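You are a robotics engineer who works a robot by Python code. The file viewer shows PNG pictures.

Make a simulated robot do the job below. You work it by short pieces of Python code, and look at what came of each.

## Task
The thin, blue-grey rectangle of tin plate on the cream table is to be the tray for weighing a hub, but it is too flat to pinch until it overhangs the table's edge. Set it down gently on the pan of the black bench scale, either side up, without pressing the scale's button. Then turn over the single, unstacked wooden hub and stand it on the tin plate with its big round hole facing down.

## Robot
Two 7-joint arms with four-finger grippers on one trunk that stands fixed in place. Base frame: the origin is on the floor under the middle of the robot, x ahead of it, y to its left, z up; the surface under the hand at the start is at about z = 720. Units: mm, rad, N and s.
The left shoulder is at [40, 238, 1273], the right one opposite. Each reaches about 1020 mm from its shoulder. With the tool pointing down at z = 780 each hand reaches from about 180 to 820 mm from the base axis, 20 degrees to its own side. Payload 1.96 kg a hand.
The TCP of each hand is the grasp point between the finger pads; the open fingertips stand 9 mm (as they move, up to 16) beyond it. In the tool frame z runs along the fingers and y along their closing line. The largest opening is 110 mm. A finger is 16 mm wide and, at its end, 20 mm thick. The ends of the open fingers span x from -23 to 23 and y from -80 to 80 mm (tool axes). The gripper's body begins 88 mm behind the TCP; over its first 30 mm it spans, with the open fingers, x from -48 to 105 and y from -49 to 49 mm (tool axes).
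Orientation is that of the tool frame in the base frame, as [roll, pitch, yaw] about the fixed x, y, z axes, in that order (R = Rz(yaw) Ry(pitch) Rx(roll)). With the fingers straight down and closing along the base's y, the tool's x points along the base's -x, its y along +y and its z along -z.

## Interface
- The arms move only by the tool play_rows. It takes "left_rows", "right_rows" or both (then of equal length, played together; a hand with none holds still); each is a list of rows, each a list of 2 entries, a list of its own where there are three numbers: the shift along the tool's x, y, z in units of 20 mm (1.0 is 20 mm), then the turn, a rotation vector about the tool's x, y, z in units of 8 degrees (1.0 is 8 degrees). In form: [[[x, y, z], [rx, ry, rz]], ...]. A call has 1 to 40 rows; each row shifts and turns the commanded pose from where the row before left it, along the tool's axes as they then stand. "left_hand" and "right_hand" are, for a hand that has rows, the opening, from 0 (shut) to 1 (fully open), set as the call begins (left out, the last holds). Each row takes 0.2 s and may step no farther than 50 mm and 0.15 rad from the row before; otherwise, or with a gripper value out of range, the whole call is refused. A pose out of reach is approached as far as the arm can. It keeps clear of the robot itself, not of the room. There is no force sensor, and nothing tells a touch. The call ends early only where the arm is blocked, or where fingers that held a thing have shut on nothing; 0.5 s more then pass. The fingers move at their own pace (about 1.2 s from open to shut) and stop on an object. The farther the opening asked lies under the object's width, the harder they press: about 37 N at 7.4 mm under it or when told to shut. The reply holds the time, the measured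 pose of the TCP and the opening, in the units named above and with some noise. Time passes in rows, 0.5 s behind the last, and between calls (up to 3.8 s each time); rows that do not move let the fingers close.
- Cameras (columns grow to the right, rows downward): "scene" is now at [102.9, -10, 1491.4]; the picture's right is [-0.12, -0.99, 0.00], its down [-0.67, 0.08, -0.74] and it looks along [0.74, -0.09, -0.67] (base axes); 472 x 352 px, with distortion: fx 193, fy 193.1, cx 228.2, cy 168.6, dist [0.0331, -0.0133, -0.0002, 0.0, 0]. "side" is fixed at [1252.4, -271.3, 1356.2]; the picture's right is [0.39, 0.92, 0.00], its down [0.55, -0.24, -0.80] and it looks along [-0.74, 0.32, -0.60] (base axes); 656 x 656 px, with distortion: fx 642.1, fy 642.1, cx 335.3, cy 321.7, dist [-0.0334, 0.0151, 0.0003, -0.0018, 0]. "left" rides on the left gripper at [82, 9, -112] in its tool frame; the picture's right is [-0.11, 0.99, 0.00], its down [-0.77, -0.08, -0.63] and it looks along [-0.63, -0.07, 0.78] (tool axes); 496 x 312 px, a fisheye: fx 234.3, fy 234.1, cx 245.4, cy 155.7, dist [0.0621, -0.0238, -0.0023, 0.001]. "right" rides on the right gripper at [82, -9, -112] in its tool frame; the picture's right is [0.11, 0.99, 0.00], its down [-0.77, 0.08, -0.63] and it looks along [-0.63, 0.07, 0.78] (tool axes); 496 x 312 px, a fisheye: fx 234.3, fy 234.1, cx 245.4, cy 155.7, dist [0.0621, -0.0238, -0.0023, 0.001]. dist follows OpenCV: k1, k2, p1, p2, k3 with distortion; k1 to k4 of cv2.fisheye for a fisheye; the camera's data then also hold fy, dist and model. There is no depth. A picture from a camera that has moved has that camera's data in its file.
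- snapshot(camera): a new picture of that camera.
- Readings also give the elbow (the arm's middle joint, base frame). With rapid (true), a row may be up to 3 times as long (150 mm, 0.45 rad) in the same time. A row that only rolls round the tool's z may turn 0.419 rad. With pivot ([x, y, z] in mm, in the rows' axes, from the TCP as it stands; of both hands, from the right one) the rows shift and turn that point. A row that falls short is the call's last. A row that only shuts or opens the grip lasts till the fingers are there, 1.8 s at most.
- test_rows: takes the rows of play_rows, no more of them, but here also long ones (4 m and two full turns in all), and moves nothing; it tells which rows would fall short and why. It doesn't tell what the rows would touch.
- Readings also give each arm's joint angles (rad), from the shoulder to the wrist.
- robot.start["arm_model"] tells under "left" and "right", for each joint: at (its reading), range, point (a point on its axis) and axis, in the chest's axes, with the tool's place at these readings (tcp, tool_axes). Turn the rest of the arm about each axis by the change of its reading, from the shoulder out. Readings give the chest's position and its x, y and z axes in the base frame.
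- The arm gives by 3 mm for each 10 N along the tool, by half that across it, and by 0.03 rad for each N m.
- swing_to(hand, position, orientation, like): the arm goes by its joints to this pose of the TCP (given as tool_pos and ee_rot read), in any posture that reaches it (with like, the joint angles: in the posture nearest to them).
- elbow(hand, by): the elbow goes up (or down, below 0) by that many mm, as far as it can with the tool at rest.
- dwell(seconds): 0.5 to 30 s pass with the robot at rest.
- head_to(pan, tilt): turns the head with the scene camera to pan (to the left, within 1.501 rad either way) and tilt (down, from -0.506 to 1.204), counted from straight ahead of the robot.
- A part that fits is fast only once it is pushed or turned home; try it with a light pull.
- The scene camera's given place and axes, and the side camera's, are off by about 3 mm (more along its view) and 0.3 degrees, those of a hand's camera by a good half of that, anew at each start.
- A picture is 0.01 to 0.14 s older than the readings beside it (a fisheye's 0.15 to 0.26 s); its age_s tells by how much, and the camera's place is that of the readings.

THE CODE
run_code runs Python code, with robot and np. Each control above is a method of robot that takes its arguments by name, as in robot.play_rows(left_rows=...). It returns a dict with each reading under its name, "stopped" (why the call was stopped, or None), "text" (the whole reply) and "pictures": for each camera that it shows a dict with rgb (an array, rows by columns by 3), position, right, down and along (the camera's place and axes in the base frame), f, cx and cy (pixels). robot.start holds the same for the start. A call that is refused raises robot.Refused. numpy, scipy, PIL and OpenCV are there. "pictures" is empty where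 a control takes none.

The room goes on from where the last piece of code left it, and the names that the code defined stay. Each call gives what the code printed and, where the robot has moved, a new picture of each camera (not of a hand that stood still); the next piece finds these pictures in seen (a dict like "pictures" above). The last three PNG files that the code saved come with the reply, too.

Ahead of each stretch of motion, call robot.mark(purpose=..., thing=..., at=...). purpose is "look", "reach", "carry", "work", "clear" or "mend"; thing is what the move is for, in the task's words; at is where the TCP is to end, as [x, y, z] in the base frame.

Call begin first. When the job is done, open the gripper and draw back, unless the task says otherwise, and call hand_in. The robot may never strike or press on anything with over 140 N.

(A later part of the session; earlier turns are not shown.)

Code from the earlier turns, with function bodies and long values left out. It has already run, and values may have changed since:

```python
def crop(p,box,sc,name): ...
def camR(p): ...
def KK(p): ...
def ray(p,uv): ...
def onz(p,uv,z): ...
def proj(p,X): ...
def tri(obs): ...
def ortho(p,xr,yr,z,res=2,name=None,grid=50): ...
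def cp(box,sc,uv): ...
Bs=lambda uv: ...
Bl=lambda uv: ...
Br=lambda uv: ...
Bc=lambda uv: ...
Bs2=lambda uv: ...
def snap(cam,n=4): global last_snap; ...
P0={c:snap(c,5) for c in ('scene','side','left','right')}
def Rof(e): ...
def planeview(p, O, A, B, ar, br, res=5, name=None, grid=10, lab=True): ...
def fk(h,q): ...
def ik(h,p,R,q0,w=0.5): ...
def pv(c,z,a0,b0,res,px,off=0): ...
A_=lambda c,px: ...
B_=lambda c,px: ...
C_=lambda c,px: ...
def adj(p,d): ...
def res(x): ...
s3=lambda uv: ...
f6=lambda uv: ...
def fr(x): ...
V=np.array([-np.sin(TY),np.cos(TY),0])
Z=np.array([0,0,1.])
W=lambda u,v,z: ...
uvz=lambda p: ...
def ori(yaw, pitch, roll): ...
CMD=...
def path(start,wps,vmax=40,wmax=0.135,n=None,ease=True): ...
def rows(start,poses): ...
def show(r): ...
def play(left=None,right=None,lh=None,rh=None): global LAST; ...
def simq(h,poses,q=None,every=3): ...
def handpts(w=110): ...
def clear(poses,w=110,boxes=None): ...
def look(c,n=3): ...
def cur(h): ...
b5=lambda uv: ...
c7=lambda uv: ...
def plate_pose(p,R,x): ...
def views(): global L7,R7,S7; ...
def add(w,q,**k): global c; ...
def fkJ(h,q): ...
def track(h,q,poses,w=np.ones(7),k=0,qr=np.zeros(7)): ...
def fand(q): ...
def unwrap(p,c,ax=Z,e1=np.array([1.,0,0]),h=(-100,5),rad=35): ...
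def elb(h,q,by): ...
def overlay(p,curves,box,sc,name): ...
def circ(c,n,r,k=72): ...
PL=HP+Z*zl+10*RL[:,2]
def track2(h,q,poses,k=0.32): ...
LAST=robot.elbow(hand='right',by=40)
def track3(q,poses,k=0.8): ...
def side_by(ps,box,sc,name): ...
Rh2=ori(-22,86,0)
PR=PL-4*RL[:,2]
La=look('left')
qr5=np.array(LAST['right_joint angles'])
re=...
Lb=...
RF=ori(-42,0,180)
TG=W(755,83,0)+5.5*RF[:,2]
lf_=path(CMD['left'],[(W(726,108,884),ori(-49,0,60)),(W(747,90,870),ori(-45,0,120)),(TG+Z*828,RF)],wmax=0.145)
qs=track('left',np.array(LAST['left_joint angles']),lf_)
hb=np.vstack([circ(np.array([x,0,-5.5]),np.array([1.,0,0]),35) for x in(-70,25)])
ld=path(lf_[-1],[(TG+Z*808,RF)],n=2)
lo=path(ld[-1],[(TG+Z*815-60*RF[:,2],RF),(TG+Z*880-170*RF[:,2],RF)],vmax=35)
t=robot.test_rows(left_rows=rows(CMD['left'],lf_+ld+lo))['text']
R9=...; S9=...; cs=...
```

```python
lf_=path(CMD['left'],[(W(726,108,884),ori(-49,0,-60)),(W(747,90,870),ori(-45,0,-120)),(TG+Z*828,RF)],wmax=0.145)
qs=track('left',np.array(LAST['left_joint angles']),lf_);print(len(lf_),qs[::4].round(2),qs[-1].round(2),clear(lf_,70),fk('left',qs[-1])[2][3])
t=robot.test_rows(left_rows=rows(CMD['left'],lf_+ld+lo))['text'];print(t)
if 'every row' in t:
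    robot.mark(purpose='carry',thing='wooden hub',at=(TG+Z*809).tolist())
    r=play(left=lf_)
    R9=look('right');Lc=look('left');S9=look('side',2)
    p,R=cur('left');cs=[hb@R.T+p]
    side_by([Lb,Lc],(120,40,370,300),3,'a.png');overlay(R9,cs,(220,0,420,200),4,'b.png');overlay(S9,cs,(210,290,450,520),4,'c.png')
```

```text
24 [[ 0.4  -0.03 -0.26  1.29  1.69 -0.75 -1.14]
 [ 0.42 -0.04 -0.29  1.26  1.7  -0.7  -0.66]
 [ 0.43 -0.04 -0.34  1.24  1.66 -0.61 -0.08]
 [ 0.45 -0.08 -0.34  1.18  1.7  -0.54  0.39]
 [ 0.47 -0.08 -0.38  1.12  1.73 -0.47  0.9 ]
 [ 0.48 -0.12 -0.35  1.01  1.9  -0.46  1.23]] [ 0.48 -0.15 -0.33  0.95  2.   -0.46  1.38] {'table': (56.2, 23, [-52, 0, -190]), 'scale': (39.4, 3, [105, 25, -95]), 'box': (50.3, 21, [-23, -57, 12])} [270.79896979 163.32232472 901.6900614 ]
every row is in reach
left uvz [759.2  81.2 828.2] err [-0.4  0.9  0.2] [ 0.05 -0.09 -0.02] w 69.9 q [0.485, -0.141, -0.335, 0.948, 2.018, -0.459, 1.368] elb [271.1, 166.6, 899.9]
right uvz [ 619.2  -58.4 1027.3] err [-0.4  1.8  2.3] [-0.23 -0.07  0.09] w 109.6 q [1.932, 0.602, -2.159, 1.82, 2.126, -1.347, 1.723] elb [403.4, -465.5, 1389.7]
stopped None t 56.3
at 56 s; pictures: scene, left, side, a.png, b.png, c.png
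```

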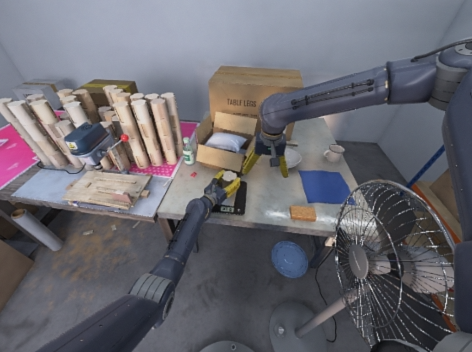

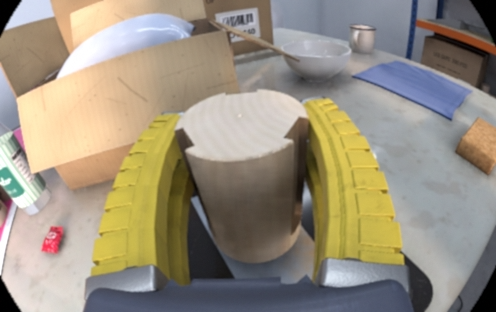

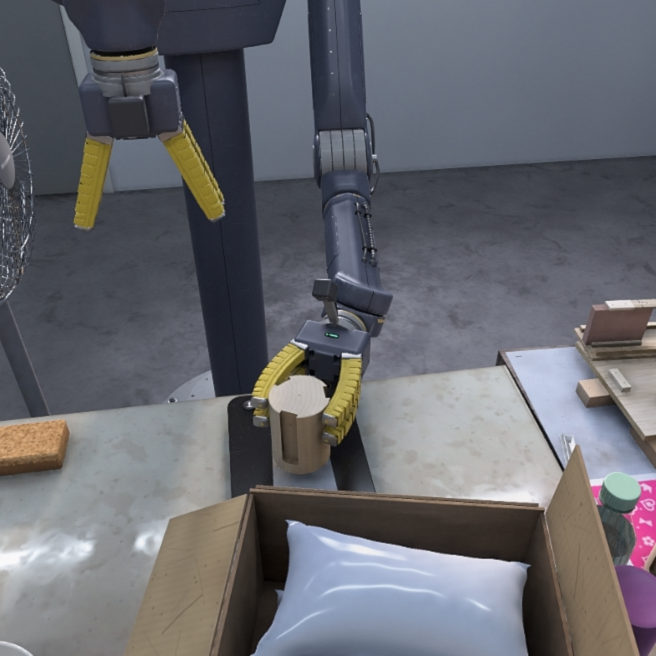

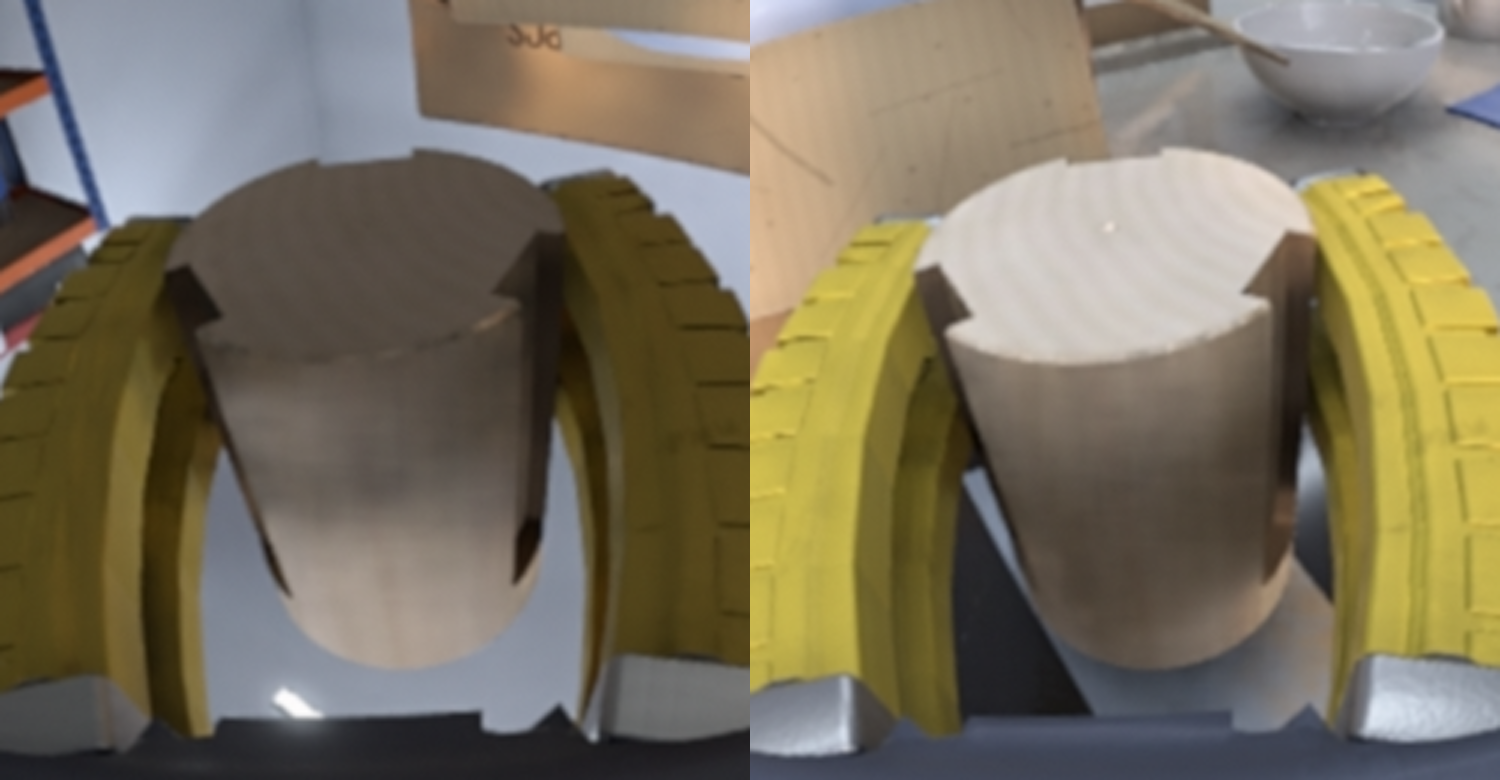

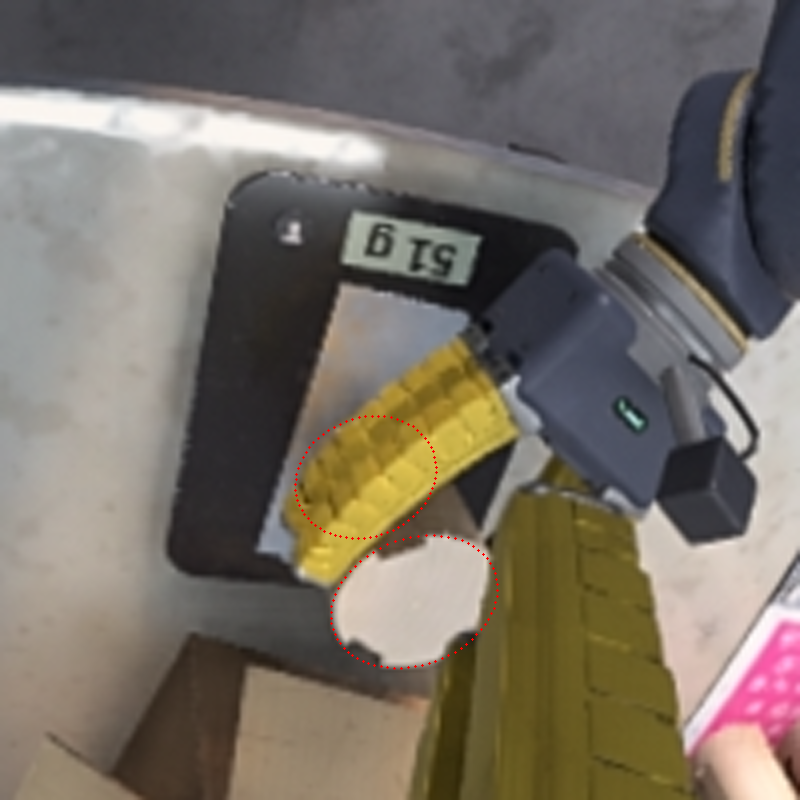

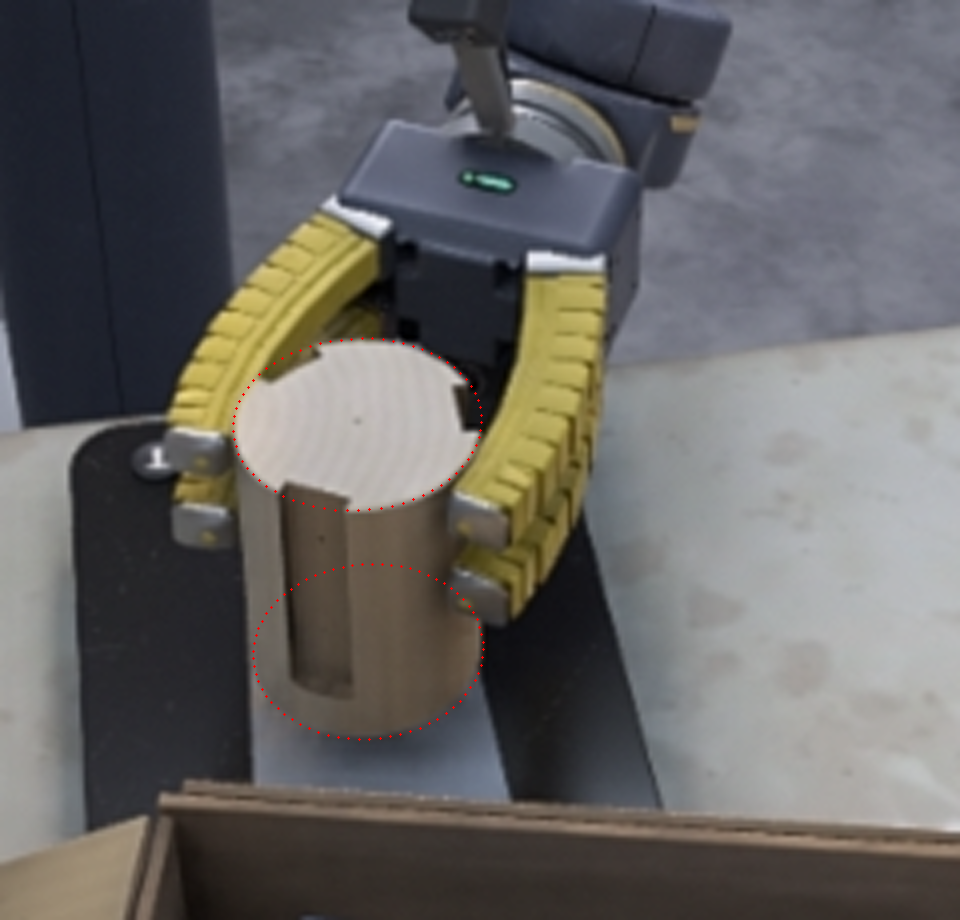

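```python
r=play(left=path(CMD['left'],[(TG-0.5*V+Z*808.8,RF)],vmax=5))
R9=look('right');Ld=look('left');S9=look('side',2)
crop(R9,(220,0,420,200),4,'b.png');crop(S9,(210,290,450,520),4,'c.png');side_by([Lc,Ld],(120,40,370,300),3,'a.png')
```

```text
left uvz [758.7  82.4 808.6] err [-0.5  2.7 -0.2] [ 0.17 -0.21 -0.08] w 69.9 q [0.49, -0.175, -0.258, 0.867, 2.072, -0.531, 1.267] elb [273.8, 153.2, 908.1]
right uvz [ 619.2  -58.4 1027.3] err [-0.4  1.8  2.3] [-0.23 -0.07  0.09] w 109.6 q [1.932, 0.602, -2.159, 1.82, 2.126, -1.347, 1.723] elb [403.4, -465.5, 1389.7]
stopped None t 57.8
at 58 s; pictures: scene, left, side, b.png, c.png, a.png
```

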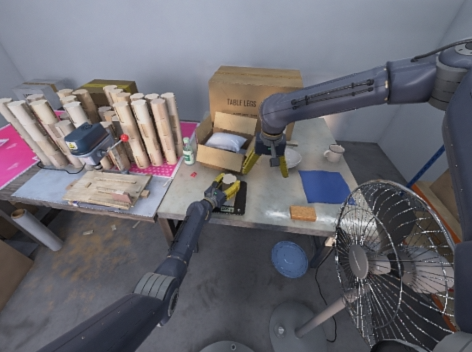

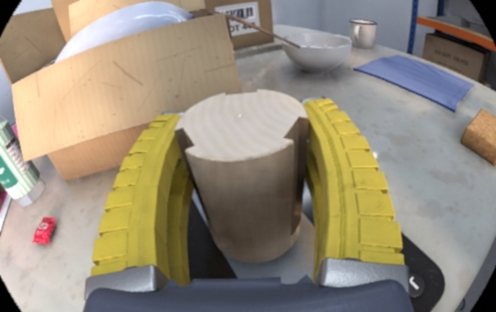

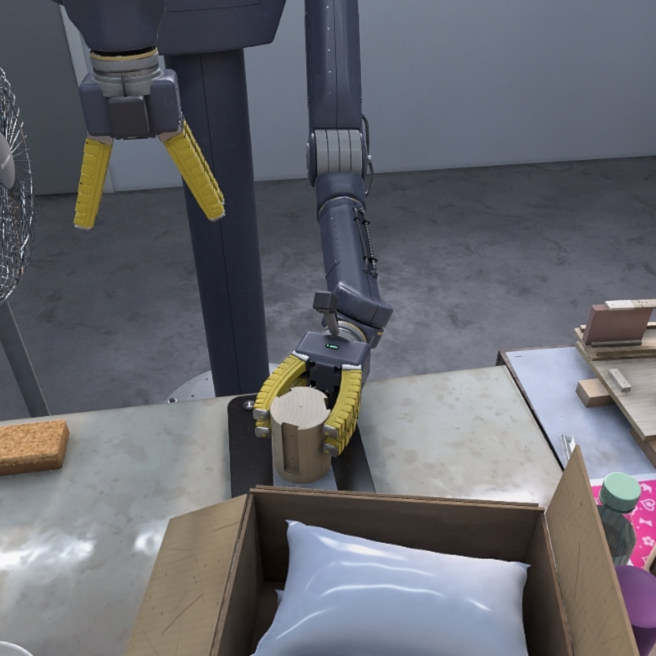

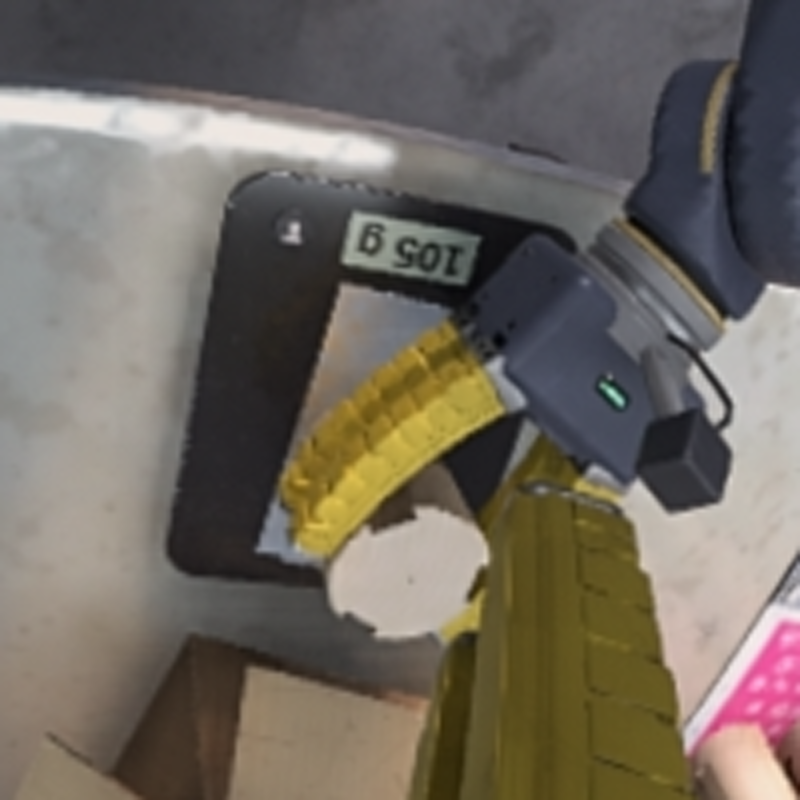

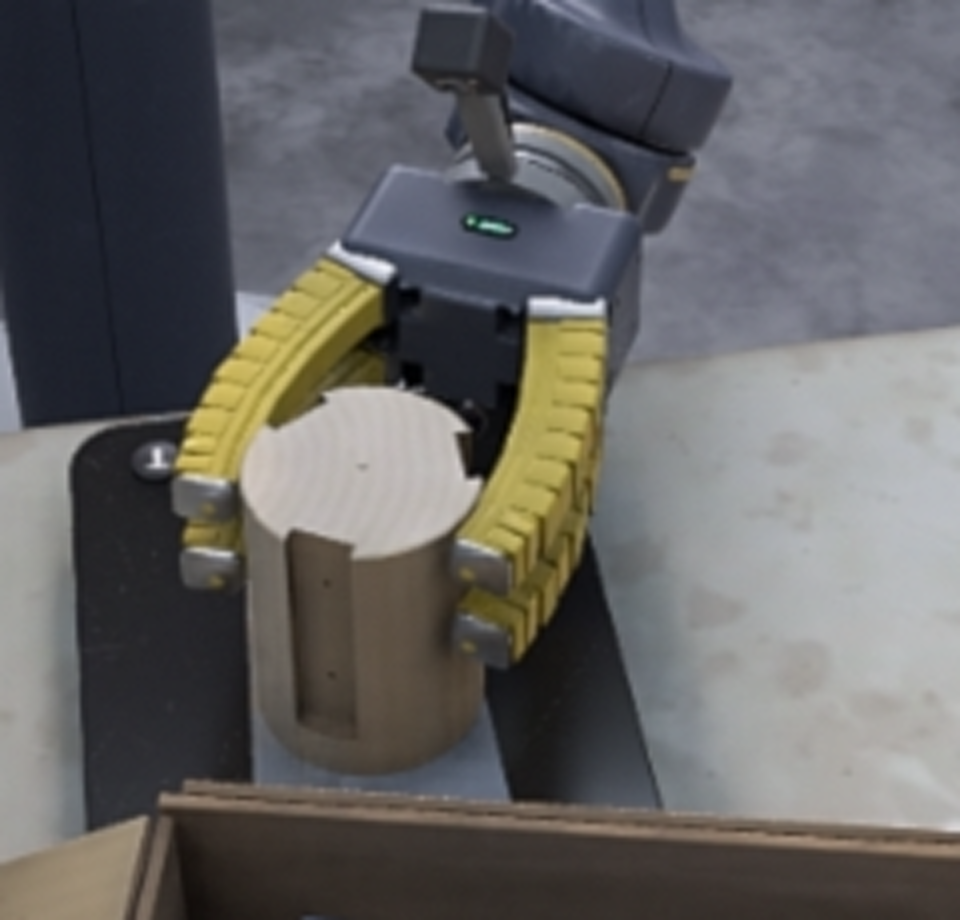

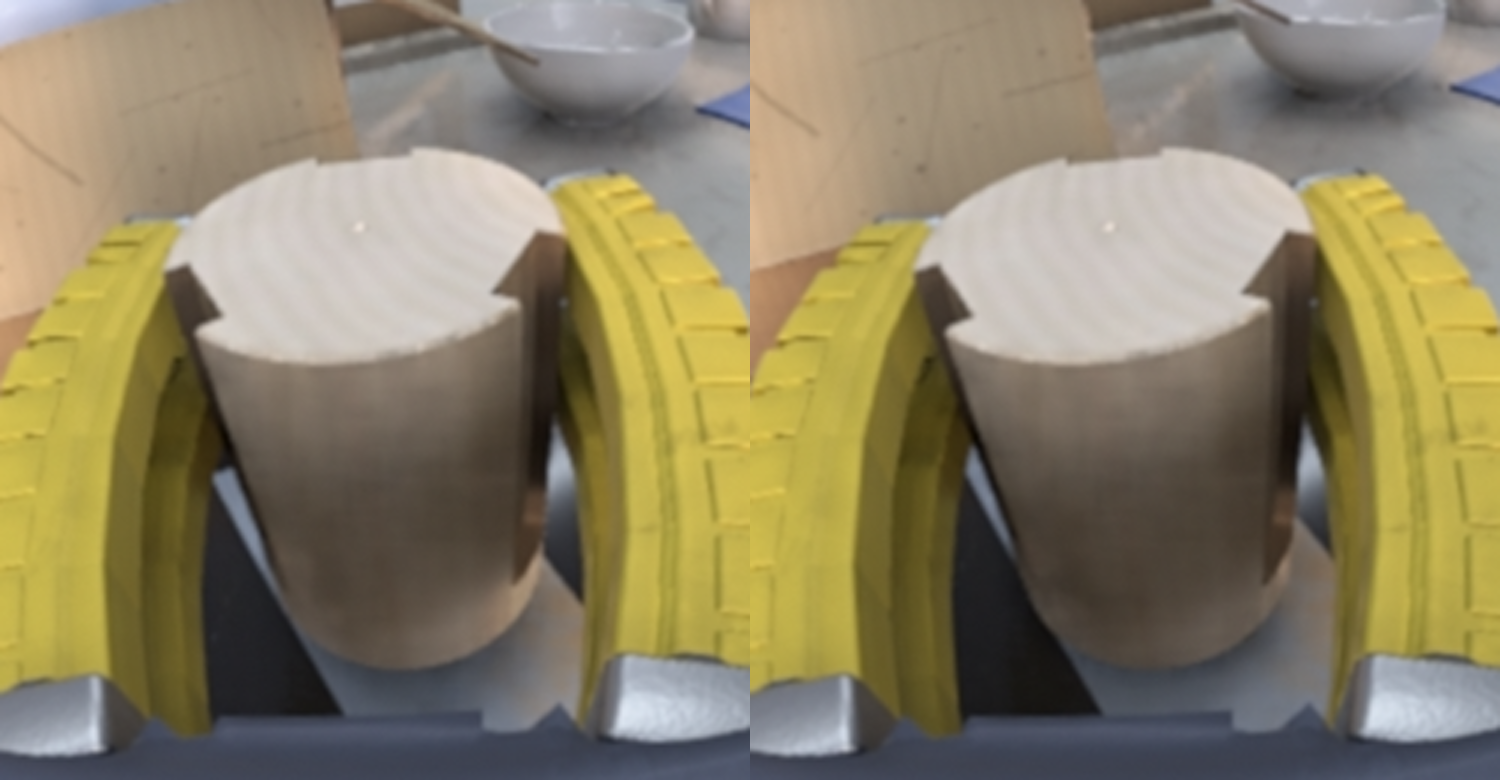

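```python
c0=CMD['left'][0]
lo=[CMD['left']]+path(CMD['left'],[(c0+Z*6-60*RF[:,2],RF),(c0+Z*65-170*RF[:,2],RF)],vmax=30)
t=robot.test_rows(left_rows=rows(CMD['left'],lo))['text'];print(t,clear(lo))
if 'every row' in t:
    robot.mark(purpose='clear',thing='wooden hub',at=lo[-1][0].tolist())
    r=play(left=lo,lh=1.0)
    R9=look('right');Le=look('left');S9=look('side',3);C9=look('scene',3)
    side_by([R9,Le],(160,0,400,220),3.5,'a.png');crop(S9,(210,340,420,520),5,'c.png');side_by([P0['scene'],C9],(120,60,400,300),3,'b.png')
```

```text
every row is in reach {'table': (37.4, 0, [-52, 0, -190]), 'scale': (21.8, 0, [-48, 0, -88]), 'box': (41.3, 0, [-23, -77, 12])}
left uvz [606.9 161.6 873. ] err [-2.5  2.3 -0.8] [ 0.21 -0.07 -0.14] w 110.0 q [0.216, 0.255, -0.539, 1.655, 1.333, -0.267, 2.283] elb [162.2, 331.9, 856.7]
right uvz [ 619.2  -58.4 1027.3] err [-0.4  1.8  2.3] [-0.12 -0.09  0.1 ] w 109.6 q [1.932, 0.602, -2.159, 1.82, 2.126, -1.346, 1.723] elb [403.4, -465.5, 1389.7]
stopped None t 61.1
at 61 s; pictures: scene, left, side, a.png, c.png, b.png
```

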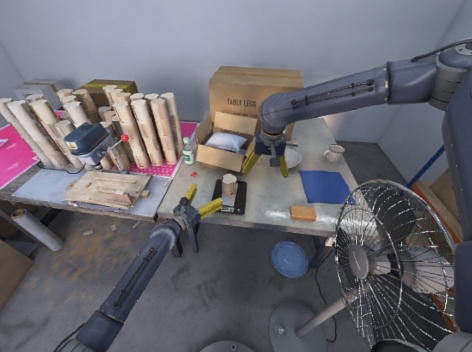

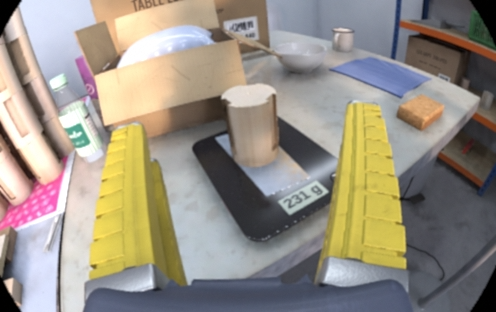

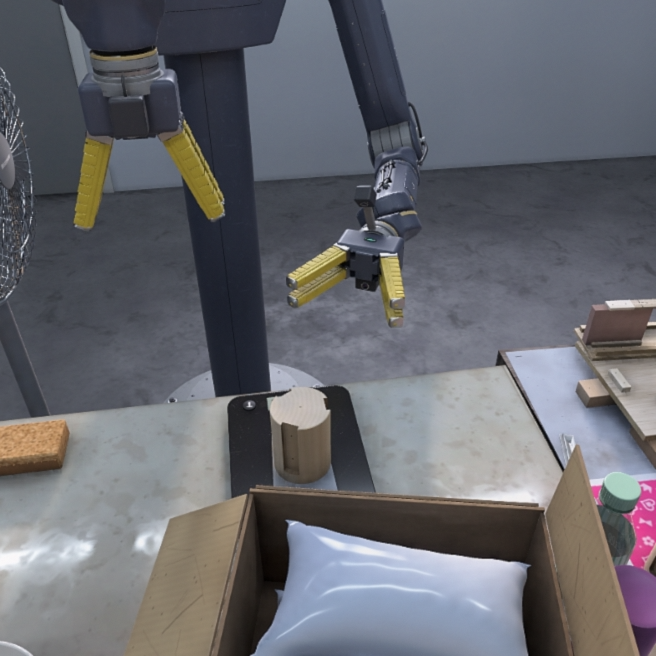

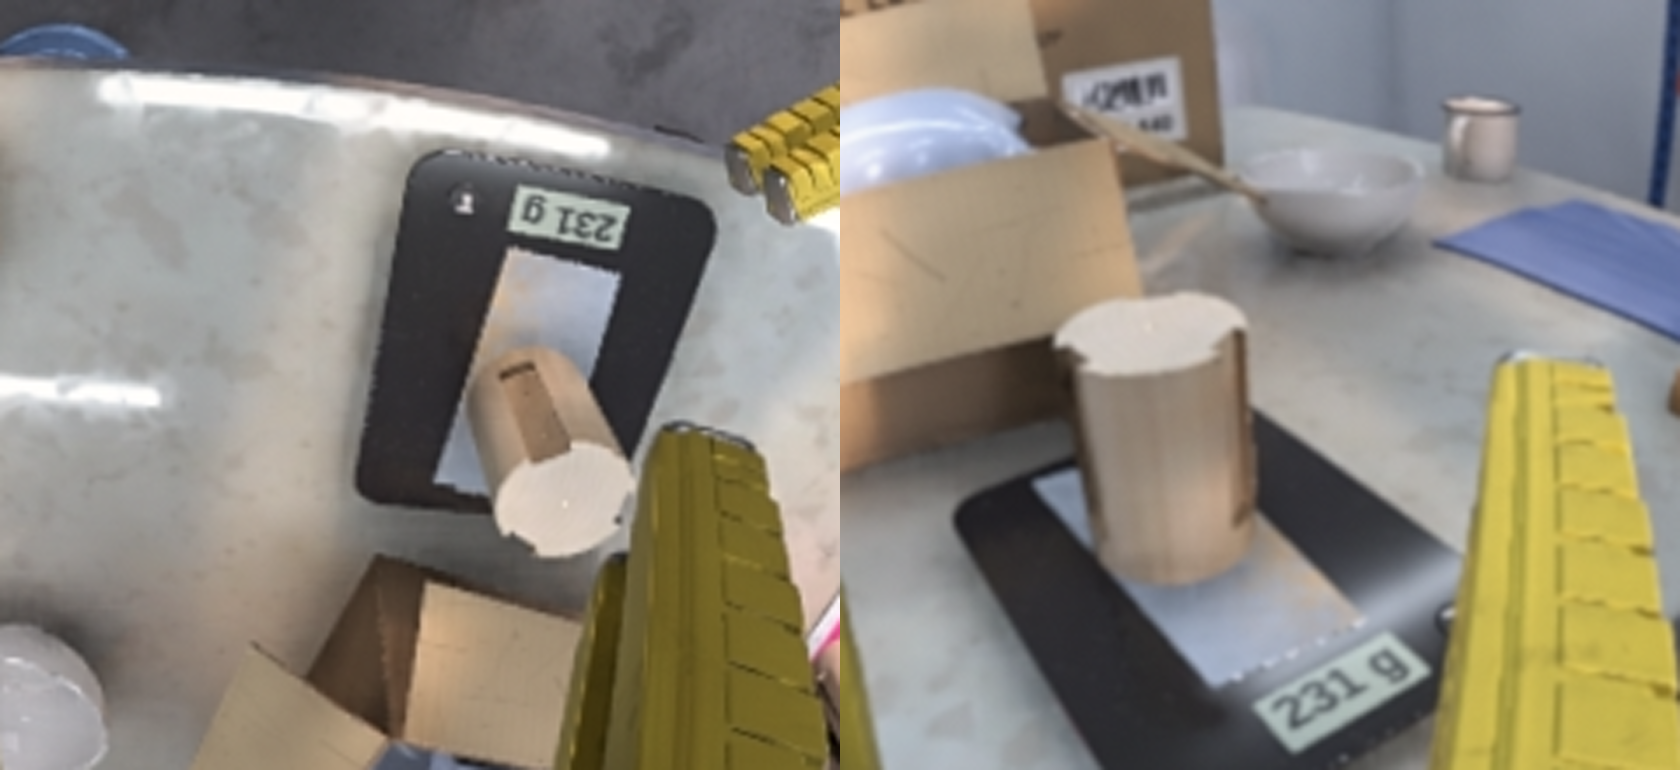

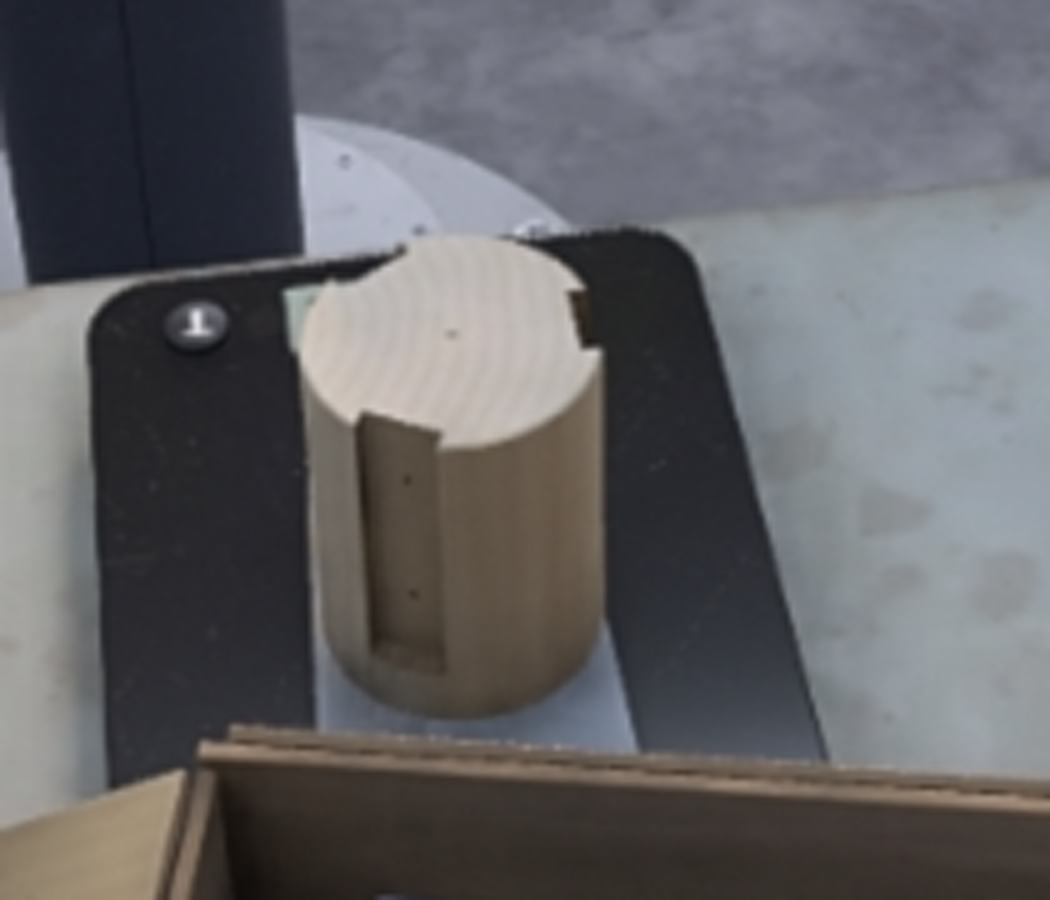

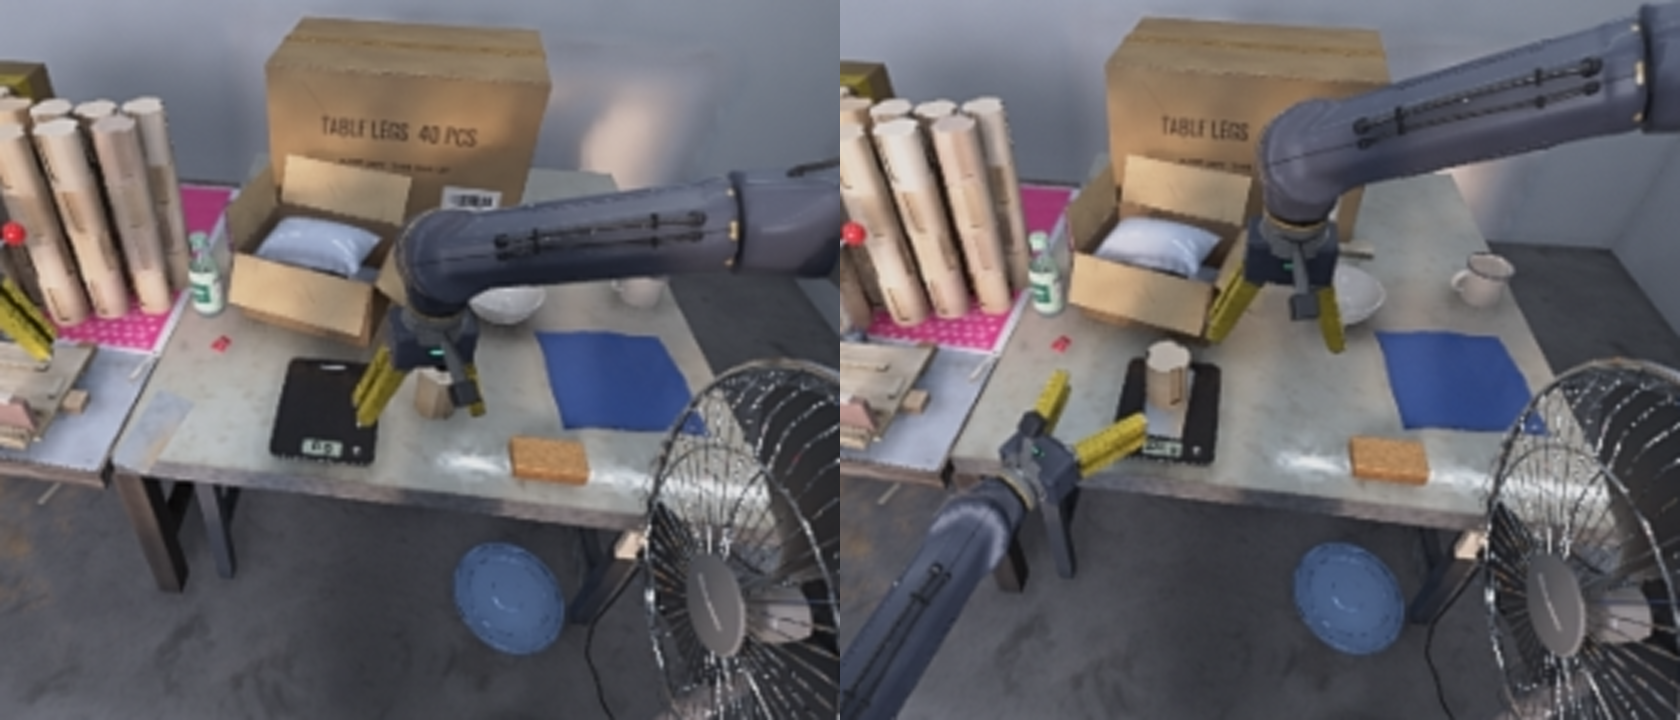

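Request:
hand_in()

```text
Handed in.
```

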